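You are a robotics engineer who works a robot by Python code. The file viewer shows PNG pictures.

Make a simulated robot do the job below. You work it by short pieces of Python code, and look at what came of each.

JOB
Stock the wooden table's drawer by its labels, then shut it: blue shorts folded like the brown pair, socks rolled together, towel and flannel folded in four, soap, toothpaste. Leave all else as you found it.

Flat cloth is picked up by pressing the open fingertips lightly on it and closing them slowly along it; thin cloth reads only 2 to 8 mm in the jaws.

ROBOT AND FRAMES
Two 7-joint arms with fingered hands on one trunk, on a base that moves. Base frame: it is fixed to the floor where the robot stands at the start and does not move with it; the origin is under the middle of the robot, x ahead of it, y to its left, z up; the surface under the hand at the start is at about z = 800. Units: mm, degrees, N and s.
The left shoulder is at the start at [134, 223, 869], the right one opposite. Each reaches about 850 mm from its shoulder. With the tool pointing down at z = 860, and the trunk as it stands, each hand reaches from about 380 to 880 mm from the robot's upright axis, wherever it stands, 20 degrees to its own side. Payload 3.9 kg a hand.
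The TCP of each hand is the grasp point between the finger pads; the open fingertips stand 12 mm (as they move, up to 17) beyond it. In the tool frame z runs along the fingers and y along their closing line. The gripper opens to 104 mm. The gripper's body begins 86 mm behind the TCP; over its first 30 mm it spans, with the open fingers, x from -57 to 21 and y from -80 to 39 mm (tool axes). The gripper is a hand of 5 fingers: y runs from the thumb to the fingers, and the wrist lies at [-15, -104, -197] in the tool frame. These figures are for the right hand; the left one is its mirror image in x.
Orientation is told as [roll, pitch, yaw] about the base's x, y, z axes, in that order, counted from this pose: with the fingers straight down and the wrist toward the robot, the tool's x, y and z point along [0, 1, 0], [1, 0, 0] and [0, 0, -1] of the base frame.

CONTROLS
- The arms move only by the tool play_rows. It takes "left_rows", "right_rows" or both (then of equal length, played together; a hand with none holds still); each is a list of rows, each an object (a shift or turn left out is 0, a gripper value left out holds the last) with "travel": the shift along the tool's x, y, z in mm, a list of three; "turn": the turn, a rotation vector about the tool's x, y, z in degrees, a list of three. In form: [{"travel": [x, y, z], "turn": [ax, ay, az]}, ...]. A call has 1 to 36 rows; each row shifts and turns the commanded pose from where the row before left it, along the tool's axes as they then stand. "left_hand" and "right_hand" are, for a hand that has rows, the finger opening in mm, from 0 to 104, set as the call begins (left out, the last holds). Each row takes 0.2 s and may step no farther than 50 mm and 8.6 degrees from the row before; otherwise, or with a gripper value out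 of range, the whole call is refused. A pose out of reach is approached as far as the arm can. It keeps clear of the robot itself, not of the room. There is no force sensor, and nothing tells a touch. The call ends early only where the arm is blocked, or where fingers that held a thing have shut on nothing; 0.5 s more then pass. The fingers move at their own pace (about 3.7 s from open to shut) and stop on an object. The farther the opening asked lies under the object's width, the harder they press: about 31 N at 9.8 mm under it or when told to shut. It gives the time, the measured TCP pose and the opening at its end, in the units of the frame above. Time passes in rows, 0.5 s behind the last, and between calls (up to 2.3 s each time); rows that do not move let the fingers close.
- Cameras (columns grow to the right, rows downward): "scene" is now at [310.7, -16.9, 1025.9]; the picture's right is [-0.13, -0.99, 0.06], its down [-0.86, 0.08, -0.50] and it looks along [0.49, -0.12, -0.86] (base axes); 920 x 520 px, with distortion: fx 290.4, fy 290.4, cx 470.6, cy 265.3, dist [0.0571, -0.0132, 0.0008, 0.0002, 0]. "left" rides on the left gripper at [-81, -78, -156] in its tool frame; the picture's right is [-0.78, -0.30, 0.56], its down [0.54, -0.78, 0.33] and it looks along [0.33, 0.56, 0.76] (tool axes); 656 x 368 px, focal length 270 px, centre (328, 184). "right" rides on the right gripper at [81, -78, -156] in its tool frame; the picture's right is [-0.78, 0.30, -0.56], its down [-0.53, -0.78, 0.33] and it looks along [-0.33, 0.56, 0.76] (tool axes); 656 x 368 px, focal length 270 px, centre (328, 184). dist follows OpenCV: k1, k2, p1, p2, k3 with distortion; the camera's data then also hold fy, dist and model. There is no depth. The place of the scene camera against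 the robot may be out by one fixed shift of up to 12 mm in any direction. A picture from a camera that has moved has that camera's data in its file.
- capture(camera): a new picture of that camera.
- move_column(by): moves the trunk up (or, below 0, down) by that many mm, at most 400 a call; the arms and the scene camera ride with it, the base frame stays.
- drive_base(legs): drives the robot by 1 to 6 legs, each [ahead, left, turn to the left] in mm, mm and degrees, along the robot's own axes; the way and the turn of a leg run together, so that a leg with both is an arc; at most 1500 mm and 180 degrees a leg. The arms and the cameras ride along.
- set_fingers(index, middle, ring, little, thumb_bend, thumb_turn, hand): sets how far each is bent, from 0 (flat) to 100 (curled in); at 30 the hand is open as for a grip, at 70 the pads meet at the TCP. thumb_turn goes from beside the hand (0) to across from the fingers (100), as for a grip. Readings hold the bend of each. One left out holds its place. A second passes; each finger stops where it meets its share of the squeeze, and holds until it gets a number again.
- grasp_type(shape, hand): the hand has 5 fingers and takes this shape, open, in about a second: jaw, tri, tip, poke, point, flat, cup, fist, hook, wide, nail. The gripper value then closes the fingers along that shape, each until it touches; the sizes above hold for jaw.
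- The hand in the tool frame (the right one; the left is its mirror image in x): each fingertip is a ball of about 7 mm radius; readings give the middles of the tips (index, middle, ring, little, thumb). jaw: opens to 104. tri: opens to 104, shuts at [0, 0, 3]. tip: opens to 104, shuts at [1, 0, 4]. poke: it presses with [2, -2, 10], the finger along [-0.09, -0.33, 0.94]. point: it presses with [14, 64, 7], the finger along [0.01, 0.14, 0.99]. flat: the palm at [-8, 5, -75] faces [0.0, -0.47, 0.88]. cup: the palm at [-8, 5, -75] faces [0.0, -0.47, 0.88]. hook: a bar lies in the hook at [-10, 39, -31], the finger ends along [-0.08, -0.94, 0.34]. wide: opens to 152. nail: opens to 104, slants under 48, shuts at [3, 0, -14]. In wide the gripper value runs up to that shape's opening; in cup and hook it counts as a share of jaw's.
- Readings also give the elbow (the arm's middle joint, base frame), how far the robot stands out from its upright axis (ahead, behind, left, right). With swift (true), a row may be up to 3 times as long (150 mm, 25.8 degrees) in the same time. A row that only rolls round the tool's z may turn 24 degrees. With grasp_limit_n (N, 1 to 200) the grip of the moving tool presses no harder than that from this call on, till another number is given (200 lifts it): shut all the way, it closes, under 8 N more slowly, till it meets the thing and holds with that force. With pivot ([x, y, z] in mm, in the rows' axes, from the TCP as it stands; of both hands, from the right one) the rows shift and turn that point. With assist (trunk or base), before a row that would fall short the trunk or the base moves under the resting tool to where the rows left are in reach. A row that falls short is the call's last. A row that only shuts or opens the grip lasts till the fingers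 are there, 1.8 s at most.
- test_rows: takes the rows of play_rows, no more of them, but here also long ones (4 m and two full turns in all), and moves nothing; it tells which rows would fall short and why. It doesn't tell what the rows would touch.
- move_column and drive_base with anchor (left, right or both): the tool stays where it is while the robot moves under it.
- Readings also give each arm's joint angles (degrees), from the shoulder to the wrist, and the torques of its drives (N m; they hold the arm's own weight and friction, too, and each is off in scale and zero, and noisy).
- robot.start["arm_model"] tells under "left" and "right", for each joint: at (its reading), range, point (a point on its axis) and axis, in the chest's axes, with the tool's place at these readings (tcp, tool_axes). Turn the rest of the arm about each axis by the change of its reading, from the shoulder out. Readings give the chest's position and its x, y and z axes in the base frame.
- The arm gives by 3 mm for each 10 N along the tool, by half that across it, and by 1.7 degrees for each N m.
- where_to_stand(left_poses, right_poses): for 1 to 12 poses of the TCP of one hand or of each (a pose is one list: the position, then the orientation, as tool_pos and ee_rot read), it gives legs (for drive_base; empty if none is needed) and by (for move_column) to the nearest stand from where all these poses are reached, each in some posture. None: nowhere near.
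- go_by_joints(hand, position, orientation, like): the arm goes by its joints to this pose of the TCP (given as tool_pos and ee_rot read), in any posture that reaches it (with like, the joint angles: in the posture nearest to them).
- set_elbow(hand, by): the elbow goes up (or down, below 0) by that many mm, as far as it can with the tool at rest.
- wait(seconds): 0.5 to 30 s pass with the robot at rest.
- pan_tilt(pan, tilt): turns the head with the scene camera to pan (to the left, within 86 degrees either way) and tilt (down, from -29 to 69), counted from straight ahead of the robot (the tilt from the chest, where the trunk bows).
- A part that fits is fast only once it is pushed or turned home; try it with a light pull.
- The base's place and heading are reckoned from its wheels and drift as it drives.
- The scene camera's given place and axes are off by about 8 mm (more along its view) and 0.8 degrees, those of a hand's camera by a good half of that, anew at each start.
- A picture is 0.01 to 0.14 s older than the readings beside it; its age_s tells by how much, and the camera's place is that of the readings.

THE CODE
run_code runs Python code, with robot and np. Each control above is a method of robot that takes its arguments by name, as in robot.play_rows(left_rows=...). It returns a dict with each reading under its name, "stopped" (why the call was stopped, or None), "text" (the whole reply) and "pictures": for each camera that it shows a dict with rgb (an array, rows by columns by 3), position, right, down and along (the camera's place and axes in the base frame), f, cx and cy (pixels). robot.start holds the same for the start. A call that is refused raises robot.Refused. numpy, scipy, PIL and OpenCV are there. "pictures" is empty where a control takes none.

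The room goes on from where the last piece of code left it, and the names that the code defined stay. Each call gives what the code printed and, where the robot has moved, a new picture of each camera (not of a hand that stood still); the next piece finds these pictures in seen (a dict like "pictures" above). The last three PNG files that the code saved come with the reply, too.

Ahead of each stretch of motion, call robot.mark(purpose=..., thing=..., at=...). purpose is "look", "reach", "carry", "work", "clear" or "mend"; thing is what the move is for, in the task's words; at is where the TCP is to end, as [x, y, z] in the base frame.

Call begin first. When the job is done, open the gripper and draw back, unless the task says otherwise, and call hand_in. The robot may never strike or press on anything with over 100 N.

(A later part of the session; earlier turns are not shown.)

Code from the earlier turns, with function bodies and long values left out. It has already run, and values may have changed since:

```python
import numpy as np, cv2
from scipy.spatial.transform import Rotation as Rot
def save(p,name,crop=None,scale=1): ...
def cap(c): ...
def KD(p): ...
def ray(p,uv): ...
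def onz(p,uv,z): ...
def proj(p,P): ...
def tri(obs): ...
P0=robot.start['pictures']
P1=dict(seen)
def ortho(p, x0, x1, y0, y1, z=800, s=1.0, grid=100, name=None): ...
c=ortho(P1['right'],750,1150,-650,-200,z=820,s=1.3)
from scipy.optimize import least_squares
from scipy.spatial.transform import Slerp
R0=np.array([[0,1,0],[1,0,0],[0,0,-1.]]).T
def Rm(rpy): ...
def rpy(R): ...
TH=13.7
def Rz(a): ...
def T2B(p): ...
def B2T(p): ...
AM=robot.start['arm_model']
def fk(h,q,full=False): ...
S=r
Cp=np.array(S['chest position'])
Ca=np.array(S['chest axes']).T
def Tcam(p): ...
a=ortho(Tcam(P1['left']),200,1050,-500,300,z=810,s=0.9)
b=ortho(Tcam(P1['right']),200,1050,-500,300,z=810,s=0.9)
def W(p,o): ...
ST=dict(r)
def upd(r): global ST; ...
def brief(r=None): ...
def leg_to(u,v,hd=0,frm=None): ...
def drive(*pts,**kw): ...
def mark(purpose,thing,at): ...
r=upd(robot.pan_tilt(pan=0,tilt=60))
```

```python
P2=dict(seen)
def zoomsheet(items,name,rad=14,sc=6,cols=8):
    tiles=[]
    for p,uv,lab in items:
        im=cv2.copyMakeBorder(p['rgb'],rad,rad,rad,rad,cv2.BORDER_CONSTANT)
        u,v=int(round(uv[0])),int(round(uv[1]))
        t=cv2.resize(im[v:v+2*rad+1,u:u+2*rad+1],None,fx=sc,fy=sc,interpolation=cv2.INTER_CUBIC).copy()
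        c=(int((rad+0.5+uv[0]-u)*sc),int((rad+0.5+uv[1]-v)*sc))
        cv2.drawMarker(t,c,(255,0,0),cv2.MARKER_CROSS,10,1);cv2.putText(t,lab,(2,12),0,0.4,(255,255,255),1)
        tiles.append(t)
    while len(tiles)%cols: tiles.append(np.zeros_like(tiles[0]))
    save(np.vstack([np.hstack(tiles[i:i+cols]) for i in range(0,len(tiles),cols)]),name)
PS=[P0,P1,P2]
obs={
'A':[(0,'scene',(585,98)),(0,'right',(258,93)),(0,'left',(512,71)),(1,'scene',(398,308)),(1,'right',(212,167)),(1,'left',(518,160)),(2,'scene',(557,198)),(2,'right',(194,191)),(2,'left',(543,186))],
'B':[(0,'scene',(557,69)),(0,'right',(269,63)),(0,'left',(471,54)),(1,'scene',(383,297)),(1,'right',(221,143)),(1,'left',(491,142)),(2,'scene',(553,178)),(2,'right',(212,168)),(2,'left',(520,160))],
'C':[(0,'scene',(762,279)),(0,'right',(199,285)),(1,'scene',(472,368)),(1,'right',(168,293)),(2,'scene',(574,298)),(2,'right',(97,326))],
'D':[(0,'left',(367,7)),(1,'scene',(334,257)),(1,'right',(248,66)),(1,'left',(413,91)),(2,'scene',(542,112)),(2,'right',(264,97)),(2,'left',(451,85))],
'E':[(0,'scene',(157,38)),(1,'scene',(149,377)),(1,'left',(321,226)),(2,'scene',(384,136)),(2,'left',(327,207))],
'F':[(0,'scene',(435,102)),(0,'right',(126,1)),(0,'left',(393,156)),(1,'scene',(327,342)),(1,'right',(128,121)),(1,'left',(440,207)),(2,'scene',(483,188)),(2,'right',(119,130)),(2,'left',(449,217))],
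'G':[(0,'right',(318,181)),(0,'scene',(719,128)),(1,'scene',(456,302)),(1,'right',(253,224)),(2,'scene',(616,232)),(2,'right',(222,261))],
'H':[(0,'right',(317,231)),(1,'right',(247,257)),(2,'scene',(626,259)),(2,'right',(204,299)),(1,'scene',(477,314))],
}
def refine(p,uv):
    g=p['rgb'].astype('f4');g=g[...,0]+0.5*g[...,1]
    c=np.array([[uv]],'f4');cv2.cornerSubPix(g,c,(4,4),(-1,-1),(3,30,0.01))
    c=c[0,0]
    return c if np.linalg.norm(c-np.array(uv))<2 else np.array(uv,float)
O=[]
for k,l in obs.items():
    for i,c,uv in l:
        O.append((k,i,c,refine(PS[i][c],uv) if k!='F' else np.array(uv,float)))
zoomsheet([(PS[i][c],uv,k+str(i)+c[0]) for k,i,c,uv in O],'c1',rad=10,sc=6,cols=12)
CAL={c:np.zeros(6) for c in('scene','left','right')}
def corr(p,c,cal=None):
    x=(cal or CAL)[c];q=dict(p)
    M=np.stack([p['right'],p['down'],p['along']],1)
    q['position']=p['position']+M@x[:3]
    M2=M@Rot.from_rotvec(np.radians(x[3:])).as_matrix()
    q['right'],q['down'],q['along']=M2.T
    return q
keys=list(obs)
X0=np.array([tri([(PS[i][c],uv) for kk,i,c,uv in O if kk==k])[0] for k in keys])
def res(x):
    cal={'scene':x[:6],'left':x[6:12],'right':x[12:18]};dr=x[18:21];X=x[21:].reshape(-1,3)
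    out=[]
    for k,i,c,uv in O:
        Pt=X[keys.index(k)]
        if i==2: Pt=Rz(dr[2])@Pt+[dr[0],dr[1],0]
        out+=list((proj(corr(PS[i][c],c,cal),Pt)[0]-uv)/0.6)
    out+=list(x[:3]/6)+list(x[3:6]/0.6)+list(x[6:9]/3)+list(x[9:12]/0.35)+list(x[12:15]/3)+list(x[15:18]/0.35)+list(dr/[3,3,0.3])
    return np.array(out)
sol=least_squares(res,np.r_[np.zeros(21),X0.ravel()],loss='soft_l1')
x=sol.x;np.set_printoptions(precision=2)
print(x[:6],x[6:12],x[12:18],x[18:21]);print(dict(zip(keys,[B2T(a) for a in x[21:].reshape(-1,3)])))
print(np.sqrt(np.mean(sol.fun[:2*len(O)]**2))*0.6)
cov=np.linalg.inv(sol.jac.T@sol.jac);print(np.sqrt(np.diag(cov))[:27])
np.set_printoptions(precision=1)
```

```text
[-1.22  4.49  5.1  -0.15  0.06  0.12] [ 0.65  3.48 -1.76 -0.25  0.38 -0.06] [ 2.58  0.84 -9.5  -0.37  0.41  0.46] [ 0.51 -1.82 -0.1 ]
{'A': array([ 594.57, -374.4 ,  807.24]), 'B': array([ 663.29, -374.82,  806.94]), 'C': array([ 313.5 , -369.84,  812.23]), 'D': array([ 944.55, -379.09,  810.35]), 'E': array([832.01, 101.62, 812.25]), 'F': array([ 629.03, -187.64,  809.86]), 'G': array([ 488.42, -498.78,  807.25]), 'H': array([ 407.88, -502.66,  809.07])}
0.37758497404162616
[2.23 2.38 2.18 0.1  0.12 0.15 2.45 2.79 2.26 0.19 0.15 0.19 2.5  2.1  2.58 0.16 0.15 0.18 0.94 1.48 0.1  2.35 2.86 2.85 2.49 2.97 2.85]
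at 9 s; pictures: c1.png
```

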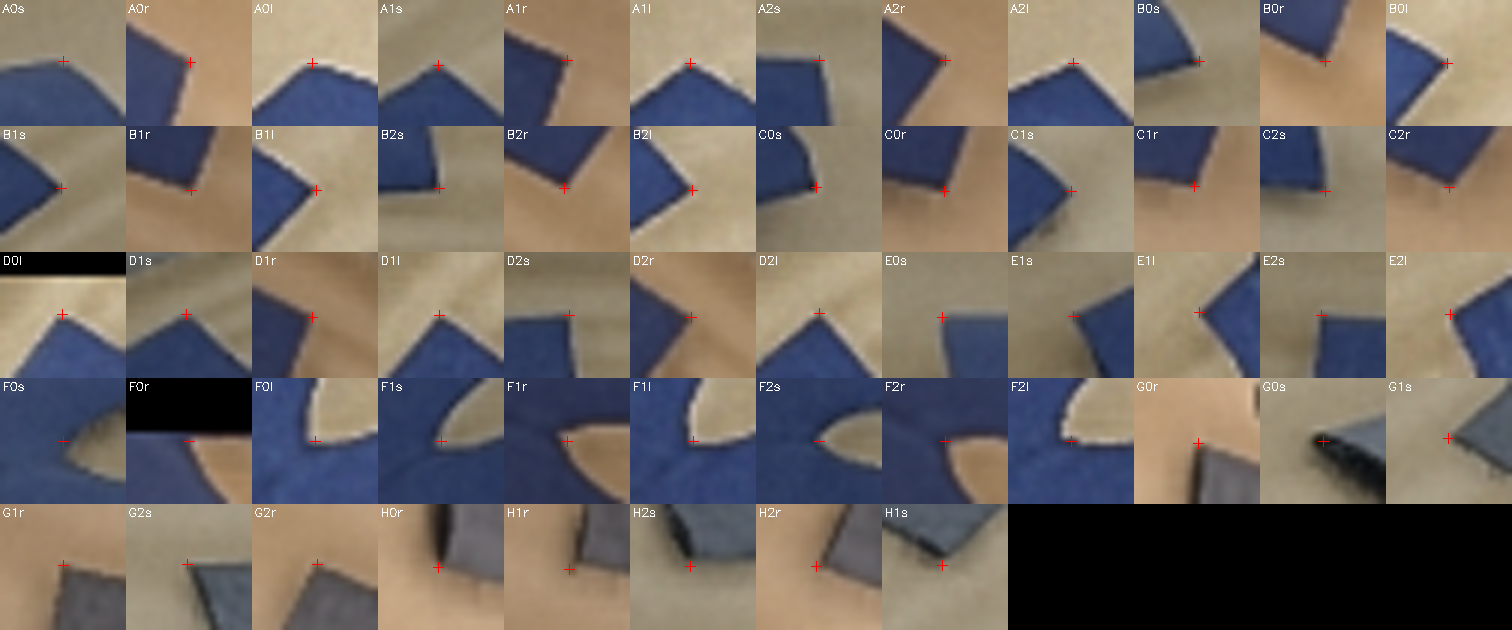

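```python
CAL={'scene':x[:6].copy(),'left':x[6:12].copy(),'right':x[12:18].copy()}
def TC(p,c): return Tcam(corr(p,c))
def look(c): return TC(cap(c),c)
s2=TC(P2['scene'],'scene')
ortho(s2,100,1100,-1300,400,z=805,s=0.9,name='c1')
print('table corners',onz(s2,[(262,332),(345,98),(700,336),(900,338)],800))
print('base front',[onz(s2,[(470,374)],z) for z in(200,300,400)])
print('chest edge ray',s2['position'],ray(s2,[(470,440)]))
def chest_at(zc,base=(0,0,0)):
    # rough interpolation of chest pose by its height
    f=(1216-zc)/330.
    return np.array([-22+124*f,0,zc]),Rot.from_euler('y',0.9+25.4*f,degrees=True).as_matrix()
def ik(h,p,R,Cp,Ca,q0=None,wq=0.02,ntry=1,margin=3):
    rg=np.array(AM[h]['range']);lo=rg[:,0]+margin;hi=rg[:,1]-margin
    pc=Ca.T@(np.array(p)-Cp);Rc=Ca.T@R
    q0=np.clip(np.array(q0 if q0 is not None else AM[h]['at'],float),lo+.1,hi-.1)
    best=None
    for i in range(ntry):
        qs=q0 if i==0 else lo+(hi-lo)*np.random.rand(7)
        def f(q):
            a,b=fk(h,q);return np.r_[a-pc,np.degrees(Rot.from_matrix(b@Rc.T).as_rotvec())*3,wq*(q-q0)]
        s=least_squares(f,qs,bounds=(lo,hi),max_nfev=60)
        if best is None or s.cost<best.cost: best=s
    a,b,pts=fk(h,best.x,True)
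    return best.x,np.linalg.norm(best.fun[:6]),Cp+pts@Ca.T
qq=np.array(AM['right']['at'],float);qq[3]=4
print('max sh-wrist',np.linalg.norm(fk('right',qq,True)[2][5]-fk('right',qq,True)[2][1]))
for zc in(886,950,1000):
    Cp,Ca=chest_at(zc)
    for u,pit in[(850,0),(880,0),(915,-10),(915,-20),(915,-30),(340,0),(340,-30),(280,-30)]:
        q,e,pts=ik('right',[u,-200,805],Rm([0,pit,0]),Cp,Ca,ntry=2)
        print(zc,u,pit,round(e,1),q.round(0),pts[3].round(0))
```

```text
table corners [[ 250.5  261.6  800. ]
 [1027.   251.6  800. ]
 [ 237.8 -605.1  800. ]
 [ 236.3 -973.8  800. ]]
base front [array([ 255.9, -150.9,  200. ]), array([ 240.7, -151.1,  300. ]), array([ 225.5, -151.4,  400. ])]
chest edge ray [  76.  -153.9 1383.4] [[-0.   0.  -1.2]]
max sh-wrist 630.9544943664638
886 850 0 0.1 [121.   8. -48.  24.  45. -74.  11.] [ 460. -253.  908.]
886 880 0 75.8 [-55. 144.  90.  65.  72. -48.  37.] [ 409. -398.  912.]
886 915 -10 28.3 [ 123.    2.  -10.    5. -161.   51.  169.] [ 459. -230.  926.]
886 915 -20 63.2 [-59. 144.  90.  66.  52. -34.  50.] [ 411. -398.  892.]
886 915 -30 0.0 [105.  15. -42.  47.  25. -49.  23.] [ 452. -293.  820.]
886 340 0 54.3 [ 36. 141.  27. 141. 128. -58.  58.] [ 110. -422. 1129.]
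886 340 -30 121.7 [ 39. 144.  33. 141. 121. -57.  66.] [  89. -405. 1138.]
886 280 -30 140.3 [ 35. 144.  65. 141. 132. -81.  85.] [ 103. -399. 1144.]
950 850 0 4.5 [ 119.    7. -102.   16.  -84.   56. -169.] [ 438. -241.  974.]
950 880 0 87.1 [-63. 144.  83.  65.  70. -38.  41.] [ 388. -398.  962.]
950 915 -10 24.7 [110.  -1.  -2.   7.   1. -44.   2.] [ 441. -218.  952.]
950 915 -20 4.3 [110.   2. -45.   8.  41. -36.   6.] [ 441. -219.  944.]
950 915 -30 71.7 [-63. 144.  74.  67.  28. -22.  81.] [ 388. -399.  959.]
950 340 0 67.3 [ 12. 144.  24. 141. 112. -47.  66.] [ 172. -407. 1201.]
950 340 -30 137.6 [ -4. 144.  50. 141.  94. -70.  94.] [ 240. -402. 1180.]
950 280 -30 158.9 [ 111.  140. -113.  141.  160.  -36.  -76.] [-125. -448.  928.]
1000 850 0 25.5 [ 110.   -4.  144.    5.   28.   48. -169.] [ 423. -210.  987.]
1000 880 0 42.2 [ 109.    3. -144.    5.  -27.   42.  169.] [ 423. -228.  980.]
1000 915 -10 38.4 [106.  -6.  98.  11.  92.  32. 169.] [ 422. -210.  975.]
1000 915 -20 110.5 [-63. 144.  63.  67.  38. -18.  81.] [ 368. -400. 1026.]
1000 915 -30 2.9 [ 99.   2. -48.   8.  38. -19.  11.] [ 421. -219.  953.]
1000 340 0 66.5 [ -6. 144.  23. 141.  91. -42.  81.] [ 220. -408. 1229.]
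1000 340 -30 115.0 [-28.  42. -29. 141.  78.  51. -73.] [ -72. -433.  801.]
1000 280 -30 113.4 [ -60.  -20.    3.  141.  151.  -38. -154.] [-202. -111.  904.]
at 9 s; pictures: c1.png
```

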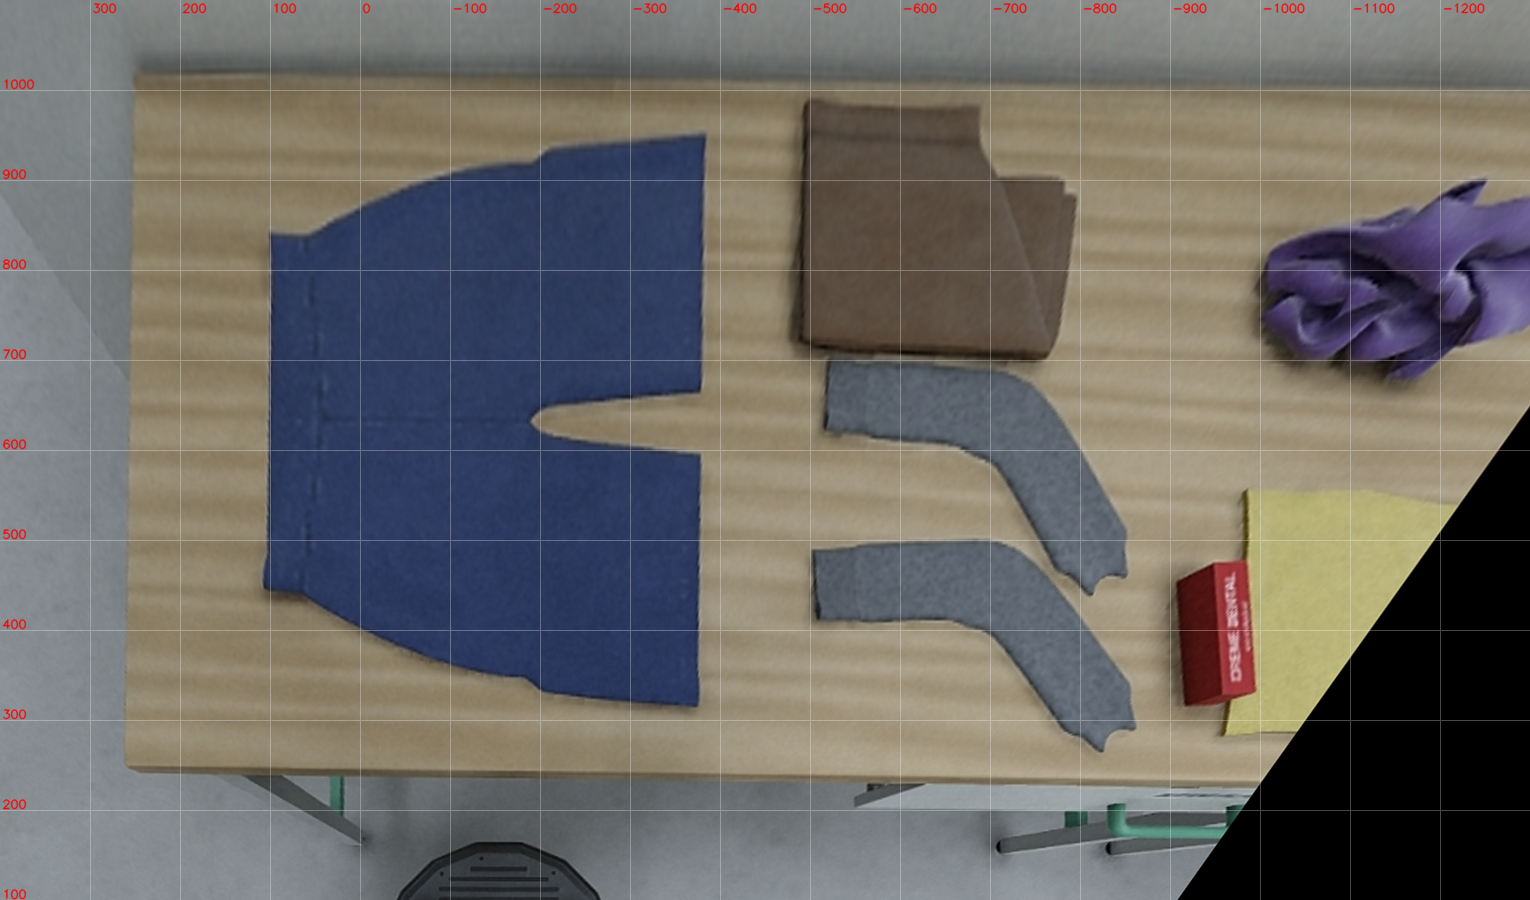

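```python
from scipy.interpolate import CubicSpline, PchipInterpolator
CMD={}
def meas(h): return B2T(ST[h+'_tool_pos']),Rz(-TH)@Rm(ST[h+'_ee_rot'])
def sync(*hs):
    for h in hs or('left','right'): CMD[h]=meas(h)
def asR(o): 
    o=np.array(o,float); return o if o.shape==(3,3) else Rm(o)
def dense(h,wps,smooth=True,n=400):
    p0,Rr0=CMD[h];ps=[np.array(p0)];Rs=[Rr0]
    for w in wps:
        if len(w)==2: p,o=w
        else: p,o=w,None
        ps.append(np.array(p,float) if p is not None else ps[-1]);Rs.append(Rs[-1] if o is None else asR(o))
    return np.array(ps),Rs
def plan(L=None,R=None,step=35,ang=7,smooth=True,ease=True,n=None):
    W={h:dense(h,w) for h,w in(('left',L),('right',R)) if w}
    m=len(next(iter(W.values()))[0]);assert all(len(w[0])==m for w in W.values())
    stp=np.broadcast_to(step,(m-1,)).astype(float)
    d=np.zeros(m-1)
    for ps,Rs in W.values():
        for i in range(m-1):
            d[i]=max(d[i],np.linalg.norm(ps[i+1]-ps[i])/stp[i],np.degrees(Rot.from_matrix(Rs[i].T@Rs[i+1]).magnitude())/ang,1e-3)
    t=np.r_[0,np.cumsum(d)]
    N=n or int(np.ceil(t[-1]+(1 if ease and t[-1]>2 else 0)))
    while True:
        k=np.arange(N+1)/N
        if ease and N>=4:
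            w=np.ones(N);w[0]=w[-1]=0.5;k=np.r_[0,np.cumsum(w)]/w.sum()
        tt=np.clip(k*t[-1],0,t[-1]);out={};ok=True
        for h,(ps,Rs) in W.items():
            P=PchipInterpolator(t,ps)(tt) if smooth and m>2 else np.stack([np.interp(tt,t,ps[:,j]) for j in range(3)],1)
            Q=Slerp(t,Rot.from_matrix(np.array(Rs)))(tt).as_matrix()
            rows=[]
            for i in range(N):
                tr=Q[i].T@(P[i+1]-P[i]);tu=np.degrees(Rot.from_matrix(Q[i].T@Q[i+1]).as_rotvec())
                if np.linalg.norm(tr)>49.5 or np.linalg.norm(tu)>8.5: ok=False
                rows.append({'travel':[round(float(a),3) for a in tr],'turn':[round(float(a),3) for a in tu]})
            out[h]=(rows,P,Q)
        if ok: return out
        N+=1
def test(L=None,R=None,**kw):
    o=plan(L,R,**kw)
    r=robot.test_rows(**{h+'_rows':v[0][:36] for h,v in o.items()});print(len(next(iter(o.values()))[0]),'rows:',r['text']);return r
PICS=[]
def play(o,lh=None,rh=None,pre=0,post=0,quiet=False,**kw):
    Z={'travel':[0,0,0],'turn':[0,0,0]}
    rows={h:[Z]*pre+v[0]+[Z]*post for h,v in o.items()}
    N=len(next(iter(rows.values())))
    for i in range(0,N,36):
        a={h+'_rows':v[i:i+36] for h,v in rows.items()}
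        if i==0:
            if lh is not None:a['left_hand']=float(lh)
            if rh is not None:a['right_hand']=float(rh)
        r=upd(robot.play_rows(**a,**kw))
        if r['stopped']: break
    for h,v in o.items():
        CMD[h]=(v[1][-1],v[2][-1])
        e=meas(h)[0]-CMD[h][0]
        if r['stopped'] or np.linalg.norm(e)>15: print('!! resync',h,e,r['stopped']);sync(h)
        elif not quiet: print(h,'err',e)
        TIPS.append((h,ST[h+'_shape'],ST[h+'_opening'],np.array(ST[h+'_fingertips'])))
    if not quiet or r['stopped']: brief(r)
    if r['stopped']: print(r['text'].split('\n')[0])
    return r
TIPS=[]
def go(L=None,R=None,lh=None,rh=None,step=35,ang=7,smooth=True,ease=True,n=None,pre=0,post=0,quiet=False,**kw):
    return play(plan(L,R,step,ang,smooth,ease,n),lh,rh,pre,post,quiet,**kw)
def tips(h):
    p,R=meas(h);return p+np.array(ST[h+'_fingertips'])@R.T
CH=[(886,102.7,26.3),(1216.4,-22,0.9)]
def column(by,**kw):
    r=upd(robot.move_column(by=by,**kw));sync();logchest();return r
def logchest():
    x,y,hd=ST['robot x, y, heading'];c=Rz(-hd)@(np.array(ST['chest position'])-[x,y,0])
    CH.append((c[2],c[0],float(np.degrees(np.arcsin(-ST['chest axes'][0][2])))))
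mark('reach','blue shorts',[505,-146,1080])
r=column(-235);brief(r);print(CH)
```

```text
t=12.6 stopped=None base(T)=[   3.7 -151.2] hd=0.2 chest=[  61.2 -154.4  967. ] trunk=[-96.0, 296.0] out=[580.0, 450.0, 350.0, 580.0]
 left p=[ 503.5 -145.4 1081.3] o=[ 0.6 -0.2 -0.1] open=103.7 elbow=[ 383.5  120.6 1110. ] q=[ 134.   12.  -61.   87.   77. -116.   69.]
 right p=[ 439.7 -475.6 1038.6] o=[ 0.  -0.1  0.1] open=103.7 elbow=[  95. -649. 1139.] q=[ 24. 122.  31. 112. 114. -76.  36.]
[(886, 102.7, 26.3), (1216.4, -22, 0.9), (np.float64(966.9999999999999), np.float64(57.464947303336864), 17.830373348607967)]
at 13 s; pictures: scene, right, left
```

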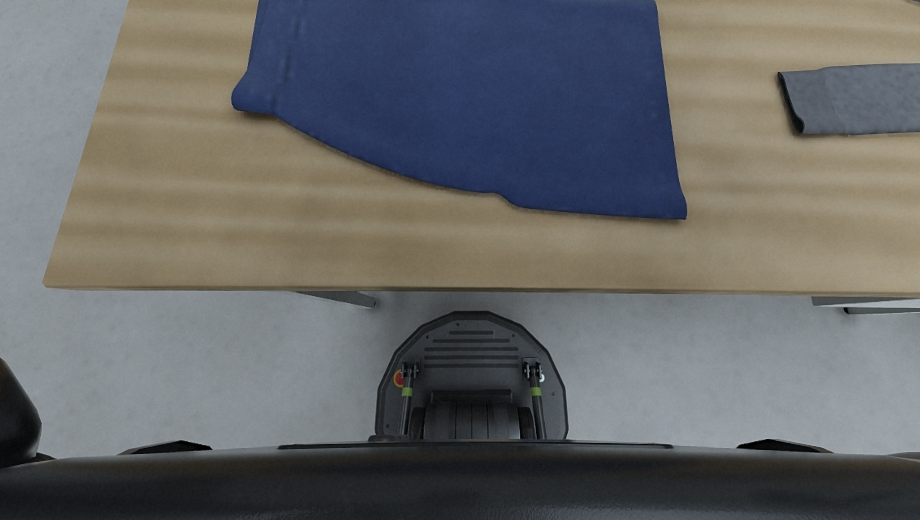

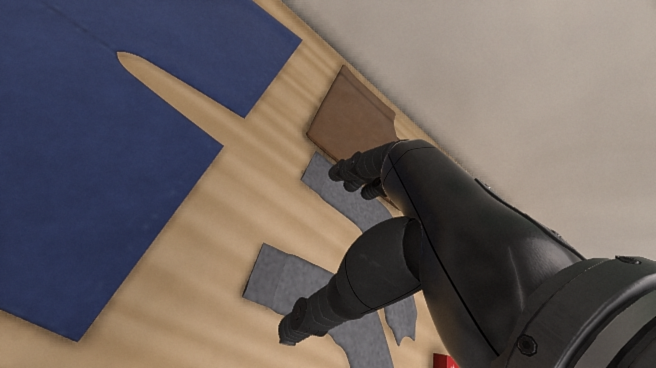

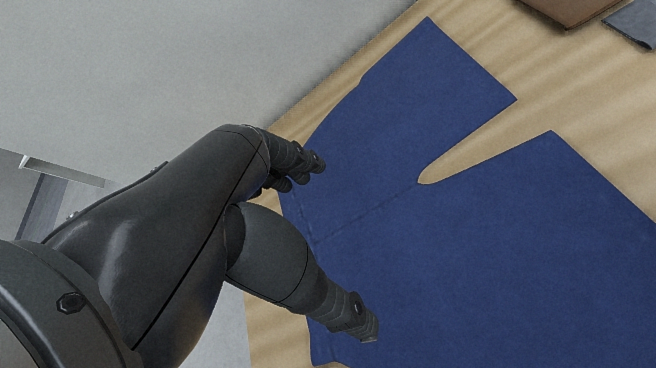

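```python
P3=dict(seen);s3=TC(P3['scene'],'scene')
print('edge',onz(s3,[(48,286),(470,288),(900,292)],800),'chest ray',onz(s3,[(470,440)],800))
mark('reach','blue shorts',[610,-146,1080])
r=drive((110,-150,0));sync()
r=upd(robot.pan_tilt(pan=0,tilt=36));sync();brief(r)
Lw=[([720,30,960],[0,0,0]),([818,72,860],[0,0,0])]
Rw=[([780,-390,960],[0,0,0]),([925,-345,860],[0,0,0])]
test(Lw+[([818,72,815],[0,0,0])],Rw+[([925,-345,815],[0,0,0])])
```

```text
edge [[ 250.5  258.9  800. ]
 [ 244.5 -153.2  800. ]
 [ 240.1 -569.9  800. ]] chest ray [ 105.2 -152.5  800. ]
t=15.8 stopped=None base(T)=[ 110.4 -150.2] hd=-0.4 chest=[ 167.7 -153.2  966.9] trunk=[-95.0, 296.0] out=[580.0, 450.0, 350.0, 580.0]
 left p=[ 610.7 -145.5 1079.9] o=[ 0.6 -0.1 -0.3] open=103.7 elbow=[ 490.7  121.2 1109. ] q=[ 134.   12.  -61.   87.   77. -116.   69.]
 right p=[ 545.5 -475.2 1038.6] o=[ 0.   0.  -0.1] open=103.7 elbow=[ 199.5 -646.7 1139. ] q=[ 24. 122.  31. 112. 114. -76.  36.]
15 rows: right hand would fall short: row 10, 11, 12, 13 (row 10: joint 2 at its end (1 is at the shoulder); short by 29.0 mm and 0.0 degrees; another posture of the arm reaches the last pose; with assist the robot looks for a place from which the rows are in reach)
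left fingertips at the last pose, as now bent (base frame): [[834.0, 272.0, 813.0], [831.0, 289.0, 812.0], [828.0, 305.0, 816.0], [822.0, 319.0, 835.0], [719.0, 250.0, 814.0]]
right fingertips at the last pose, as now bent (base frame): [[1034.0, -96.0, 813.0], [1039.0, -113.0, 812.0], [1043.0, -129.0, 816.0], [1045.0, -144.0, 835.0], [922.0, -130.0, 814.0]]
at 16 s; pictures: scene, right, left
```

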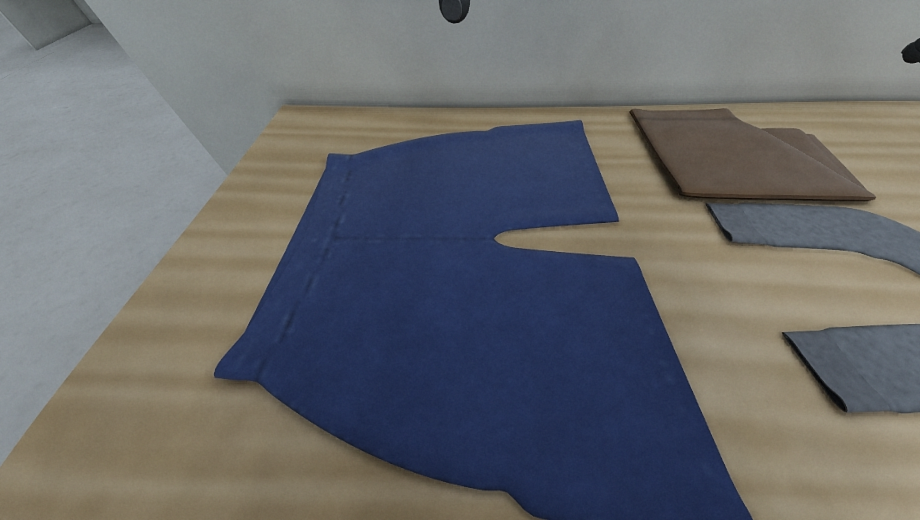

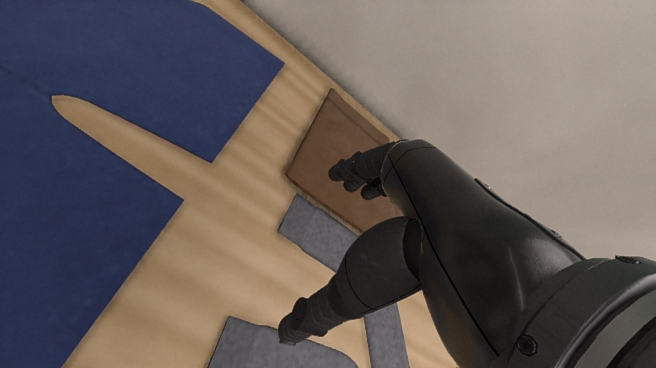

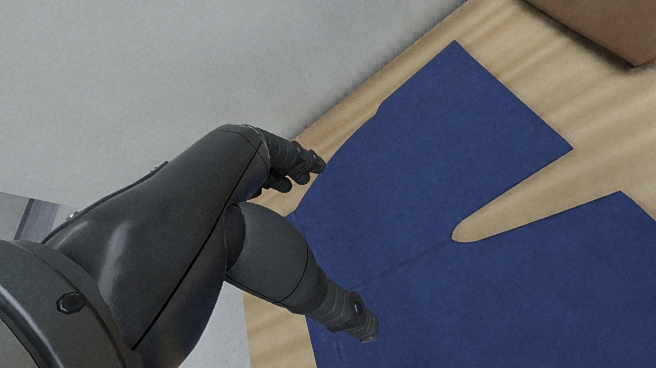

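```python
_AX={h:np.array(AM[h]['axis'])/np.linalg.norm(AM[h]['axis'],axis=1)[:,None] for h in AM}
_PT={h:np.array(AM[h]['point']) for h in AM}
def _rod(a,t):
    K=np.array([[0,-a[2],a[1]],[a[2],0,-a[0]],[-a[1],a[0],0]]);return np.eye(3)+np.sin(t)*K+(1-np.cos(t))*K@K
def fkj(h,q):
    m=AM[h];R=np.eye(3);t=np.zeros(3);pts=np.zeros((7,3));ax=np.zeros((7,3))
    for i in range(7):
        pt=_PT[h][i];pts[i]=R@pt+t;ax[i]=R@_AX[h][i]
        Ri=_rod(_AX[h][i],np.radians(q[i]-m['at'][i]));t=R@(pt-Ri@pt)+t;R=R@Ri
    p=R@np.array(m['tcp'])+t;Rt=R@np.array(m['tool_axes']).T
    J=np.vstack([np.cross(ax,p-pts).T*np.pi/180,ax.T*3])
    return p,Rt,pts,J
def chest_now(): return B2T(ST['chest position']),Rz(-TH)@np.array(ST['chest axes']).T
def chest_at(zc,u=0,v=0,hd=0):
    c=np.array(sorted(CH));x=np.interp(zc,c[:,0],c[:,1]);pt=np.interp(zc,c[:,0],c[:,2])
    return np.array([u,v,0])+Rz(hd)@[x,0,zc],Rz(hd)@Rot.from_euler('y',pt,degrees=True).as_matrix()
def ik(h,p,o,C=None,q0=None,margin=4,it=80,center=0.03):
    Cp,Ca=C if C is not None else chest_now()
    rg=np.array(AM[h]['range']);lo=rg[:,0]+margin;hi=rg[:,1]-margin;mid=(lo+hi)/2;hw=(hi-lo)/2
    pc=Ca.T@(np.array(p,float)-Cp);Rc=Ca.T@asR(o)
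    q=np.clip(np.array(q0 if q0 is not None else [120,25,-60,70,60,-80,40],float),lo,hi)
    for k in range(it):
        a,b,pts,J=fkj(h,q);e=np.r_[pc-a,np.degrees(Rot.from_matrix(Rc@b.T).as_rotvec())*3]
        w=np.ones(7)
        for _ in range(3):
            Jw=J*w;Ji=Jw.T@np.linalg.inv(Jw@Jw.T+0.3*np.eye(6))
            z=-center*hw*((q-mid)/hw)**5*w*(k<it-12)
            dq=Ji@e+z-Ji@(Jw@z)
            bad=((q>=hi-1e-6)&(dq>0))|((q<=lo+1e-6)&(dq<0))
            if not bad.any():break
            w[bad]=0
        mx=np.abs(dq).max()
        if mx>15:dq*=15/mx
        q=np.clip(q+dq,lo,hi)
        if mx<0.01:break
    a,b,pts,J=fkj(h,q);e=np.r_[pc-a,np.degrees(Rot.from_matrix(Rc@b.T).as_rotvec())*3]
    return q,float(np.linalg.norm(e)),Cp+pts@Ca.T
for p in ([720,-400,1000],[800,-380,960],[925,-345,860],[925,-345,815],[915,-345,812]):
    q,e,pts=ik('right',p,[0,0,0]);print(p,round(e,1),q.round(0),pts[3].round(0))
qT,e,pts=ik('right',[780,-390,980],[0,0,0],q0=[135,25,-70,70,70,-100,50]);print(qT,e,pts[3])
Cp,Ca=chest_now();q0=np.array(ST['right_joint angles'])
for f in np.linspace(0,1,9):
    a,b,pts,J=fkj('right',q0+(qT-q0)*f);print(round(f,2),Cp+Ca@a,Cp+Ca@pts[3],Cp+Ca@pts[5])
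```

```text
[720, -400, 1000] 0.0 [127.  45. -74.  88.  78. -93.  40.] [ 428. -596. 1042.]
[800, -380, 960] 0.0 [120.  35. -72.  72.  70. -87.  34.] [ 473. -548. 1020.]
[925, -345, 860] 0.0 [113.   7. -64.  20.  59. -67.  12.] [ 527. -400.  993.]
[925, -345, 815] 0.0 [107.  10. -65.  28.  58. -65.  16.] [ 527. -418.  962.]
[915, -345, 812] 0.0 [106.  14. -66.  36.  57. -67.  20.] [ 524. -440.  953.]
[124.2  38.  -75.2  75.2  74.2 -87.6  35.1] 0.0010872365912227497 [ 458.6 -563.  1036.6]
0.0 [ 542.6 -474.2 1040.9] [ 199.1 -647.3 1138.8] [ 437.6 -488.9 1237.9]
0.12 [ 548.4 -550.3 1037.3] [ 178.6 -677.5 1080.9] [ 427.2 -578.8 1223.2]
0.25 [ 561.9 -599.7 1008.8] [ 184.1 -696.3 1020.6] [ 433.1 -646.  1185.7]
0.38 [ 590.9 -614.9  969.6] [ 214.4 -702.9  968.8] [ 462.9 -680.9 1140.8]
0.5 [ 633.5 -596.2  935.8] [ 263.7 -696.9  934.8] [ 513.5 -679.2 1105.4]
0.62 [ 680.9 -551.3  918. ] [ 323.1 -678.7  924.7] [ 573.3 -642.5 1091.7]
0.75 [ 723.7 -493.1  919.8] [ 381.9 -649.3  940.7] [ 627.4 -577.5 1103.2]
0.88 [ 757.  -435.7  940.4] [ 429.8 -610.1  980.1] [ 663.3 -494.5 1134.8]
1.0 [ 780. -390.  980.] [ 458.6 -563.  1036.6] [ 675.5 -405.  1177.2]
at 16 s; pictures: none, as the robot has not moved
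```

```python
def gojoints(h,p,o,like=None):
    a=dict(hand=h,position=[float(a) for a in T2B(p)],orientation=[float(a) for a in rpy(Rz(TH)@asR(o))])
    if like is not None:a['like']=[float(x) for x in like]
    r=upd(robot.go_by_joints(**a));sync(h);return r
mark('reach','blue shorts',[922,-345,860])
r=gojoints('right',[780,-390,980],[0,0,0],qT);brief(r)
r=go(L=[([740,40,940],[0,0,0]),([815,72,855],[0,0,0])],R=[([870,-360,915],[0,0,0]),([922,-345,855],[0,0,0])],lh=52,rh=52,step=40)
print(ST['left_fingertips'],ST['right_fingertips'])
```

```text
t=20.4 stopped=None base(T)=[ 110.4 -150.2] hd=-0.4 chest=[ 169.6 -152.7  965.9] trunk=[-95.0, 296.0] out=[750.0, 450.0, 350.0, 490.0]
 left p=[ 610.5 -145.5 1080.2] o=[ 0.6 -0.1 -0.3] open=103.7 elbow=[ 490.4  120.3 1110. ] q=[ 135.   12.  -61.   87.   77. -116.   70.]
 right p=[ 780.4 -390.1  979.5] o=[0.1 0.1 0.1] open=103.7 elbow=[ 461.9 -562.4 1029. ] q=[123.  38. -71.  76.  72. -90.  35.]
left err [-1.   0.8  1.3]
right err [1.1 1.4 0.4]
t=23.8 stopped=None base(T)=[ 110.4 -150.2] hd=-0.4 chest=[ 169.7 -151.2  967.3] trunk=[-95.0, 296.0] out=[880.0, 450.0, 490.0, 340.0]
 left p=[814.   72.8 856.3] o=[-0.1 -0.2 -0. ] open=50.6 elbow=[468.  264.7 987. ] q=[114.  40. -81.  80.  68. -74.  41.]
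 right p=[ 923.1 -343.6  855.4] o=[0.  0.2 0.2] open=51.5 elbow=[ 524.9 -422.3  992. ] q=[113.  11. -73.  28.  66. -67.  17.]
[[-6.1, 33.0, 3.9], [10.9, 33.2, 4.5], [26.5, 34.0, 0.1], [41.2, 34.2, -12.2], [-0.2, -33.2, 3.1]] [[5.8, 32.5, 3.8], [-10.7, 33.2, 3.5], [-26.9, 33.8, 0.5], [-41.9, 34.7, -12.1], [-0.3, -33.8, 3.6]]
at 24 s; pictures: scene, right, left
```

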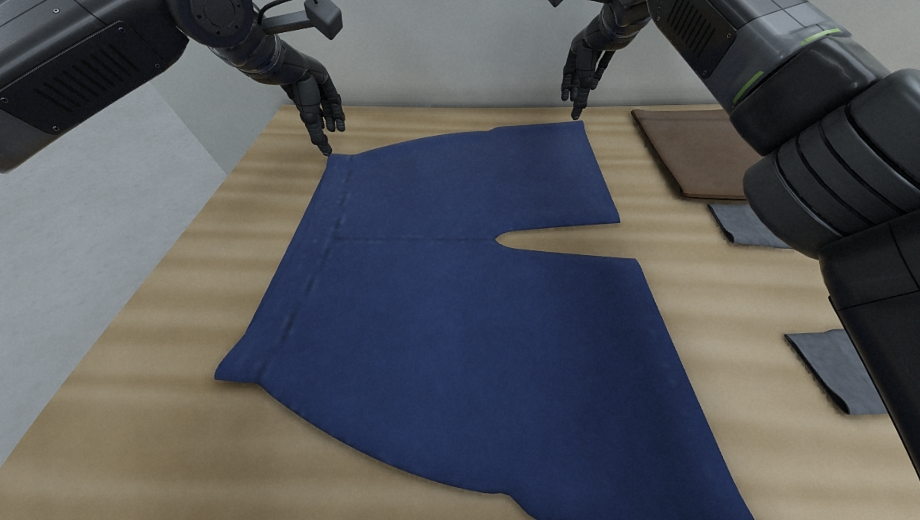

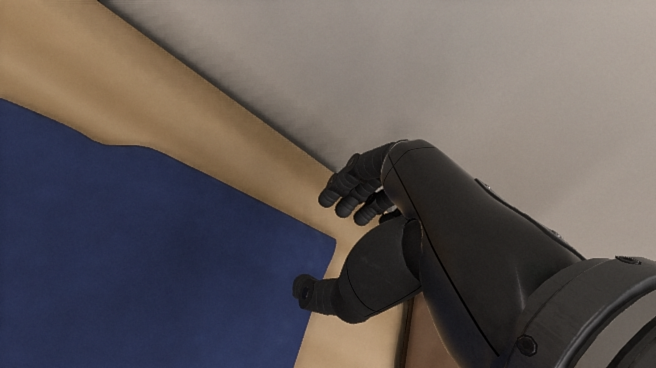

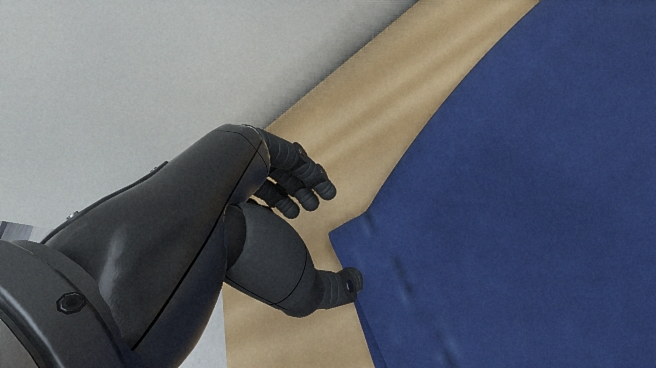

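```python
def allcams(): 
    return {c:look(c) for c in('scene','left','right')}
def overlay(p,pts,name=None,crop=None,sc=3,col=(255,0,0)):
    im=p['rgb'];x0,y0=0,0
    if crop is not None: x0,y0=crop[:2];im=im[crop[1]:crop[3],crop[0]:crop[2]]
    im=cv2.resize(im,None,fx=sc,fy=sc,interpolation=cv2.INTER_CUBIC).copy()
    if len(pts):
        for uv in proj(p,pts): cv2.drawMarker(im,(int((uv[0]-x0+.5)*sc),int((uv[1]-y0+.5)*sc)),col,cv2.MARKER_CROSS,10,1)
    if name: save(im,name)
    return im
def gam(im,g=0.6): return (255*(im/255.)**g).astype('u1')
C4={c:TC(seen[c],c) for c in seen}
print('D',onz(C4['right'],[(336,239)],809),'E',onz(C4['left'],[(329,233),(365,212)],811))
print(tri([(C4['right'],(336,239)),(C4['scene'],(583,121)),(TC(P3['right'],'right'),(302,40))]))
print(tri([(C4['left'],(329,233)),(C4['scene'],(329,154)),(TC(P2['left'],'left'),(327,207))]))
a=overlay(C4['right'],tips('right'),crop=(260,140,440,340),sc=4);b=overlay(C4['left'],tips('left'),crop=(220,140,400,340),sc=4)
save(gam(np.hstack([b,a])),'c1')
print(ST['left_joint torques'],ST['right_joint torques'])
```

```text
D [ 945.3 -382.7  809. ] E [[832.4  95.8 811. ]
 [831.8  56.8 811. ]]
(array([ 945.6, -384.5,  807.3]), [0.9, 1.6, 1.2])
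(array([832.4,  97.5, 809.9]), [1.3, 2.6, 1.5])
[18.65, -1.58, 5.8, 0.83, -0.74, 0.64, 0.03] [27.91, -0.43, 3.6, 1.74, -0.22, 0.52, 0.06]
at 24 s; pictures: c1.png
```

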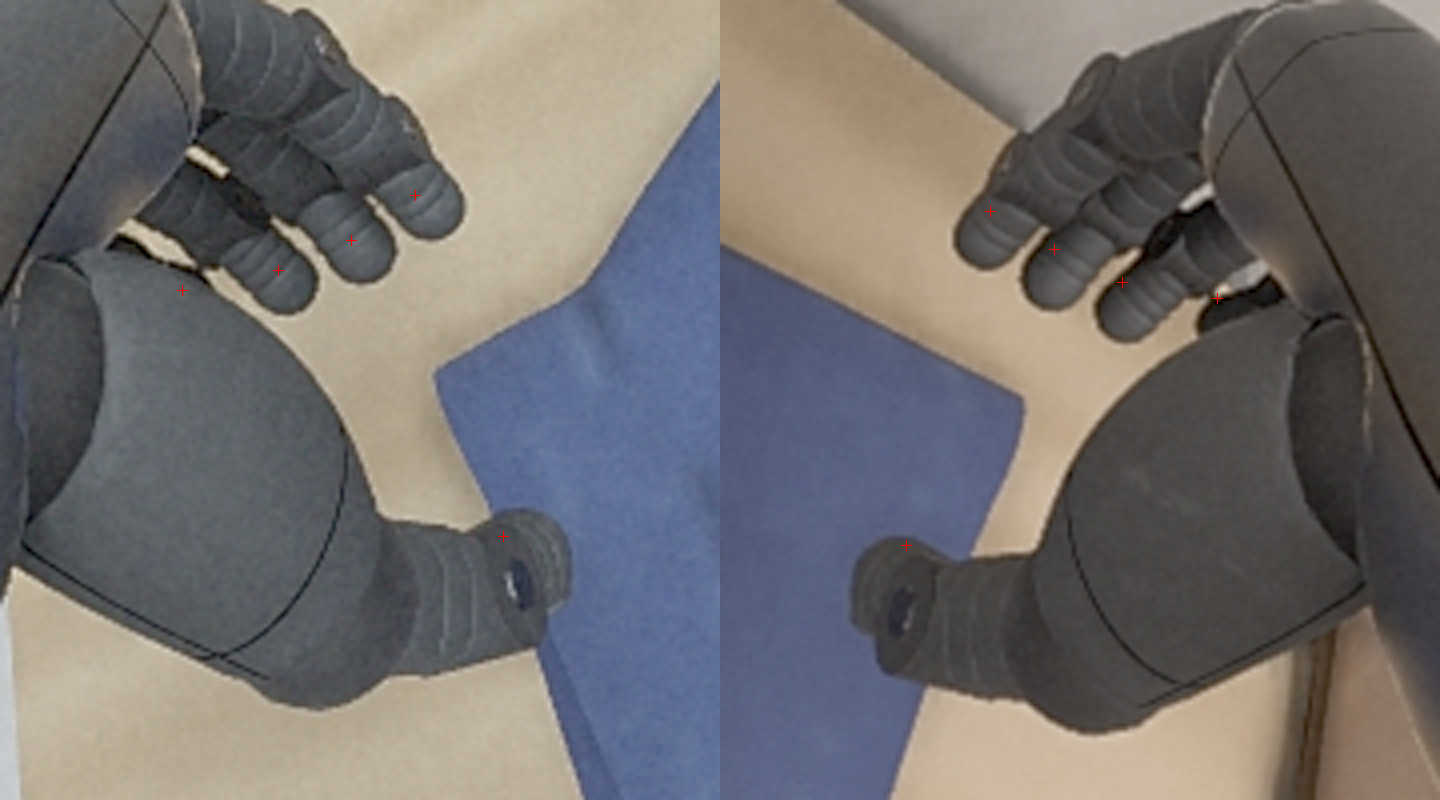

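```python
P4=dict(seen);PS=[P0,P1,P2,P3,P4]
more={'A':[(3,'right',(223,146)),(3,'left',(551,130)),(4,'scene',(637,259))],
'B':[(3,'right',(247,118)),(3,'left',(517,99)),(4,'scene',(620,222))],
'C':[(3,'right',(78,342)),(3,'scene',(686,219))],
'D':[(3,'right',(302,40)),(3,'left',(428,16)),(4,'right',(336,239)),(4,'scene',(583,121))],
'E':[(4,'left',(329,233)),(4,'scene',(329,154))],
'F':[(3,'right',(117,53)),(3,'left',(418,183)),(4,'scene',(496,239))],
'G':[(3,'right',(263,243)),(3,'scene',(778,72)),(4,'scene',(784,334))]}
O2=list(O)
for k,l in more.items():
    for i,c,uv in l:O2.append((k,i,c,refine(PS[i][c],uv) if k!='F' else np.array(uv,float)))
FT=[]
for c,x0,pts in(('left',220,[(432,207),(364,252),(286,283),None,(525,548)]),('right',260,[(266,237),(334,278),(409,310),None,(172,572)])):
    Rr=Rm(ST[c+'_ee_rot']);pp=np.array(ST[c+'_tool_pos'])
    for t,uv in zip(ST[c+'_fingertips'],pts):
        if uv:FT.append((c,pp+Rr@np.array(t),Rr,np.array([x0+uv[0]/4-.5,140+uv[1]/4-.5])))
def res(x):
    cal={'scene':x[:6],'left':x[6:12],'right':x[12:18]};X=x[26:].reshape(-1,3);out=[]
    for k,i,c,uv in O2:
        Pt=X[keys.index(k)]
        if i>=2:
            dr=x[18:21] if i<4 else x[18:21]+x[21:24]
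            Pt=Rz(dr[2])@Pt+[dr[0],dr[1],0]
        out+=list((proj(corr(PS[i][c],c,cal),Pt)[0]-uv)/0.7)
    for c,Pt,Rr,uv in FT:
        out+=list((proj(corr(P4[c],c,cal),Pt+Rr[:,2]*x[24])[0]-uv)/1.2)
    out+=list(x[:3]/6)+list(x[3:6]/0.6)+list(x[6:9]/3.5)+list(x[9:12]/0.35)+list(x[12:15]/3.5)+list(x[15:18]/0.35)+list(x[18:21]/[3,3,0.3])+list(x[21:24]/[3,3,0.3])+[x[24]/2,x[25]]
    return np.array(out)
sol=least_squares(res,np.r_[x[:21],np.zeros(5),x[21:]],loss='soft_l1');x2=sol.x
np.set_printoptions(precision=2)
print(x2[:6],x2[6:12],x2[12:18],x2[18:26]);print({k:B2T(a) for k,a in zip(keys,x2[26:].reshape(-1,3))})
print(np.sqrt(np.mean(sol.fun[:2*len(O2)]**2))*0.7,sol.fun[2*len(O2):2*len(O2)+16])
np.set_printoptions(precision=1)
CAL={'scene':x2[:6].copy(),'left':x2[6:12].copy(),'right':x2[12:18].copy()}
C4={c:TC(P4[c],c) for c in P4}
print('D',onz(C4['right'],[(336,239)],808),'E',onz(C4['left'],[(329,233),(365,212)],810))
```

```text
[-2.11  0.51  4.84 -0.21  0.05  0.17] [-2.8   1.8  -1.28 -0.15  0.43 -0.04] [  3.27  -4.53 -10.65  -0.53   0.5    0.42] [ 0.24 -0.82 -0.14 -0.26 -0.16  0.04 -0.33 -0.  ]
{'A': array([ 597.74, -374.19,  809.43]), 'B': array([ 666.99, -375.1 ,  808.41]), 'C': array([ 316.7 , -369.34,  814.1 ]), 'D': array([ 949.95, -380.  ,  809.85]), 'E': array([835.86, 101.34, 813.98]), 'F': array([ 632.82, -187.51,  811.01]), 'G': array([ 492.96, -499.29,  807.36]), 'H': array([ 410.96, -502.47,  811.09])}
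0.5892245361718316 [-0.1  -0.28  0.51 -0.3   1.57 -0.46 -0.44  0.34  0.1  -0.45 -0.73 -1.23 -2.22 -1.23  2.15 -0.26]
D [ 950.5 -383.1  808. ] E [[836.9  99.  810. ]
 [836.2  59.4 810. ]]
at 24 s; pictures: none, as the robot has not moved
```

```python
def tq(h): return np.array(ST[h+'_joint torques'])
def fz(h):
    # force on the tool estimated from torques (raw, includes gravity)
    Cp,Ca=chest_now();a,b,pts,J=fkj(h,ST[h+'_joint angles'])
    return (Ca@J[:3]*180/np.pi/1000)[2]
mark('reach','blue shorts',[926,-348,811])
for z,n in((817,3),(813,1)):
    r=go(L=[([816,72,z],[0,0,0])],R=[([926,-348,z],[0,0,0])],n=n,quiet=True)
    for h in('left','right'):print(z,h,meas(h)[0]-CMD[h][0],rpy(meas(h)[1]),tq(h),np.array(ST[h+'_fingertips'])[[0,1,4]].ravel())
```

```text
817 left [-0.8  0.4  1.1] [-0.1 -0.1 -0. ] [18.4 -1.8  6.   0.7 -0.8  0.6 -0. ] [ -6.1  33.    3.9  10.9  33.2   4.5  -0.2 -33.2   3.1]
817 right [-0.2 -0.9  1. ] [-0.   0.1  0.1] [27.2 -1.4  4.   1.7 -0.2  0.5  0. ] [  5.8  32.5   3.8 -10.7  33.2   3.5  -0.3 -33.8   3.6]
813 left [-0.7  0.2  1.5] [-0.1 -0.1 -0. ] [17.5 -1.4  6.2  0.6 -0.7  0.7  0. ] [ -6.1  33.    3.9  10.9  33.2   4.5  -0.1 -34.1   3.4]
813 right [-0.9 -0.3  1.2] [0.  0.1 0.2] [26.8 -0.7  4.   1.4 -0.3  0.5  0. ] [  5.8  32.5   3.8 -10.7  33.2   3.5  -0.3 -33.8   3.6]
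at 26 s; pictures: scene, right, left
```

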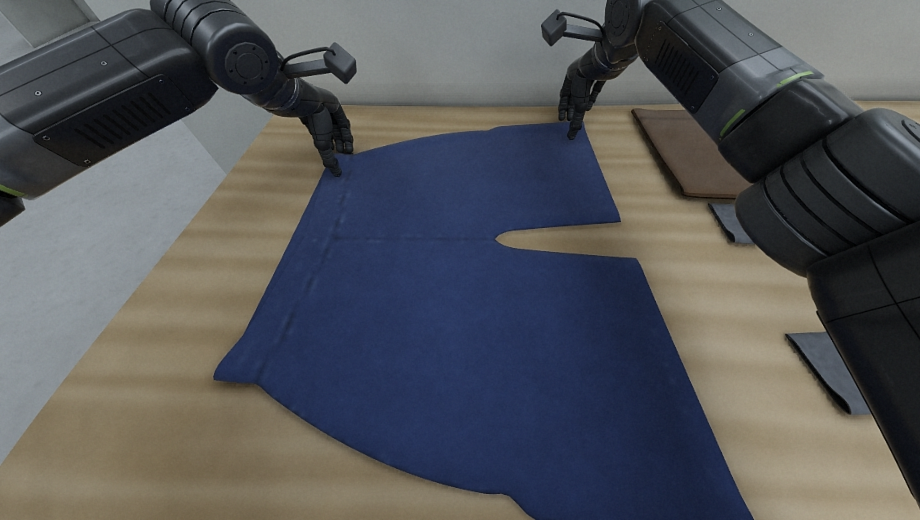

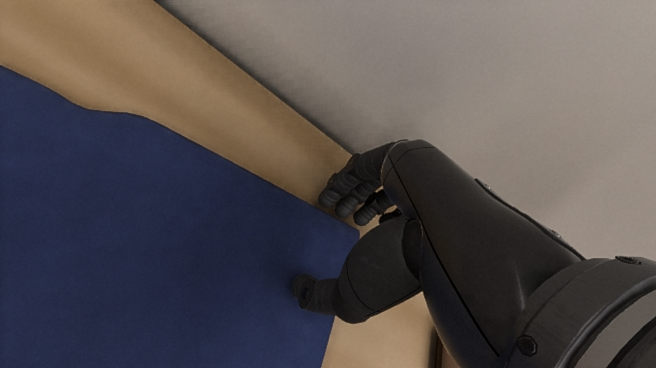

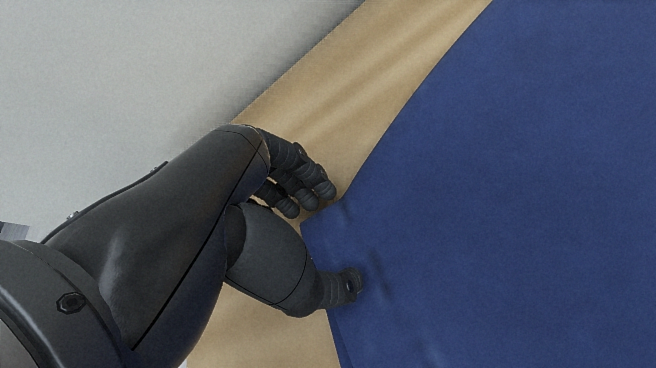

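```python
for z,n in((810,1),):
    r=go(L=[([816,72,z],[0,0,0])],R=[([926,-348,z],[0,0,0])],n=n,quiet=True)
    for h in('left','right'):print(z,h,meas(h)[0]-CMD[h][0],rpy(meas(h)[1]),tq(h),np.array(ST[h+'_fingertips'])[[0,1,4]].ravel())
```

```text
810 left [-0.8  0.4  3.8] [-0.2 -0.2 -0. ] [15.4 -1.7  5.  -0.  -0.6  0.3 -0.2] [ -6.1  33.    3.9  10.9  33.2   4.5  -0.1 -34.1   3.4]
810 right [-0.9 -0.1  3.1] [0.1 0.1 0.1] [24.  -1.2  3.5  1.3 -0.2  0.3 -0. ] [  5.8  32.5   3.8 -10.7  33.2   3.5  -0.3 -33.8   3.6]
at 27 s; pictures: scene
```

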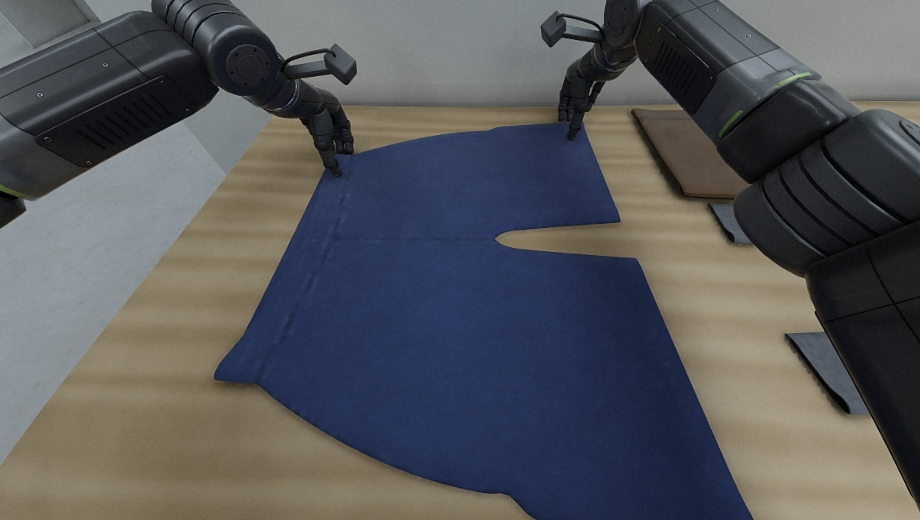

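```python
r=go(L=[([793,72,810.5],[0,0,0])],R=[([903,-348,810.5],[0,0,0])],lh=0,rh=0,n=9,ease=False,post=3)
print(ST['left_fingertips'],ST['right_fingertips'],ST['left_bend'],ST['right_bend'])
def handzoom(name='c1',g=0.6):
    a=cap('right')['rgb'][140:340,240:440];b=cap('left')['rgb'][140:340,216:416]
    save(gam(np.hstack([b,a]),g),name,scale=3.5)
handzoom()
```

```text
left err [-0.9 -0.1  4.2]
right err [-1.8  0.5  4.3]
t=29.6 stopped=None base(T)=[ 110.3 -150.2] hd=-0.4 chest=[ 168.9 -151.3  966.5] trunk=[-95.0, 296.0] out=[840.0, 450.0, 510.0, 390.0]
 left p=[792.1  71.9 814.7] o=[-0.2 -0.3 -0. ] open=0.0 elbow=[455.8 282.1 969. ] q=[110.  44. -84.  88.  65. -72.  47.]
 right p=[ 901.2 -347.5  814.8] o=[0.1 0.  0.2] open=0.0 elbow=[ 515.7 -472.6  964. ] q=[108.  20. -77.  47.  65. -67.  27.]
[[-6.8, 4.8, 5.2], [10.0, 3.0, 4.5], [26.9, 0.0, 1.5], [43.5, 1.6, -12.0], [-0.6, -12.5, 4.0]] [[7.1, 3.2, 4.4], [-8.2, 2.5, 4.2], [-26.9, 0.1, 0.9], [-43.0, 2.4, -11.7], [1.1, -9.7, 3.7]] [68.0, 70.0, 72.0, 72.0, 68.0, 100.0] [69.0, 71.0, 71.0, 72.0, 69.0, 100.0]
at 30 s; pictures: scene, right, left, c1.png
```

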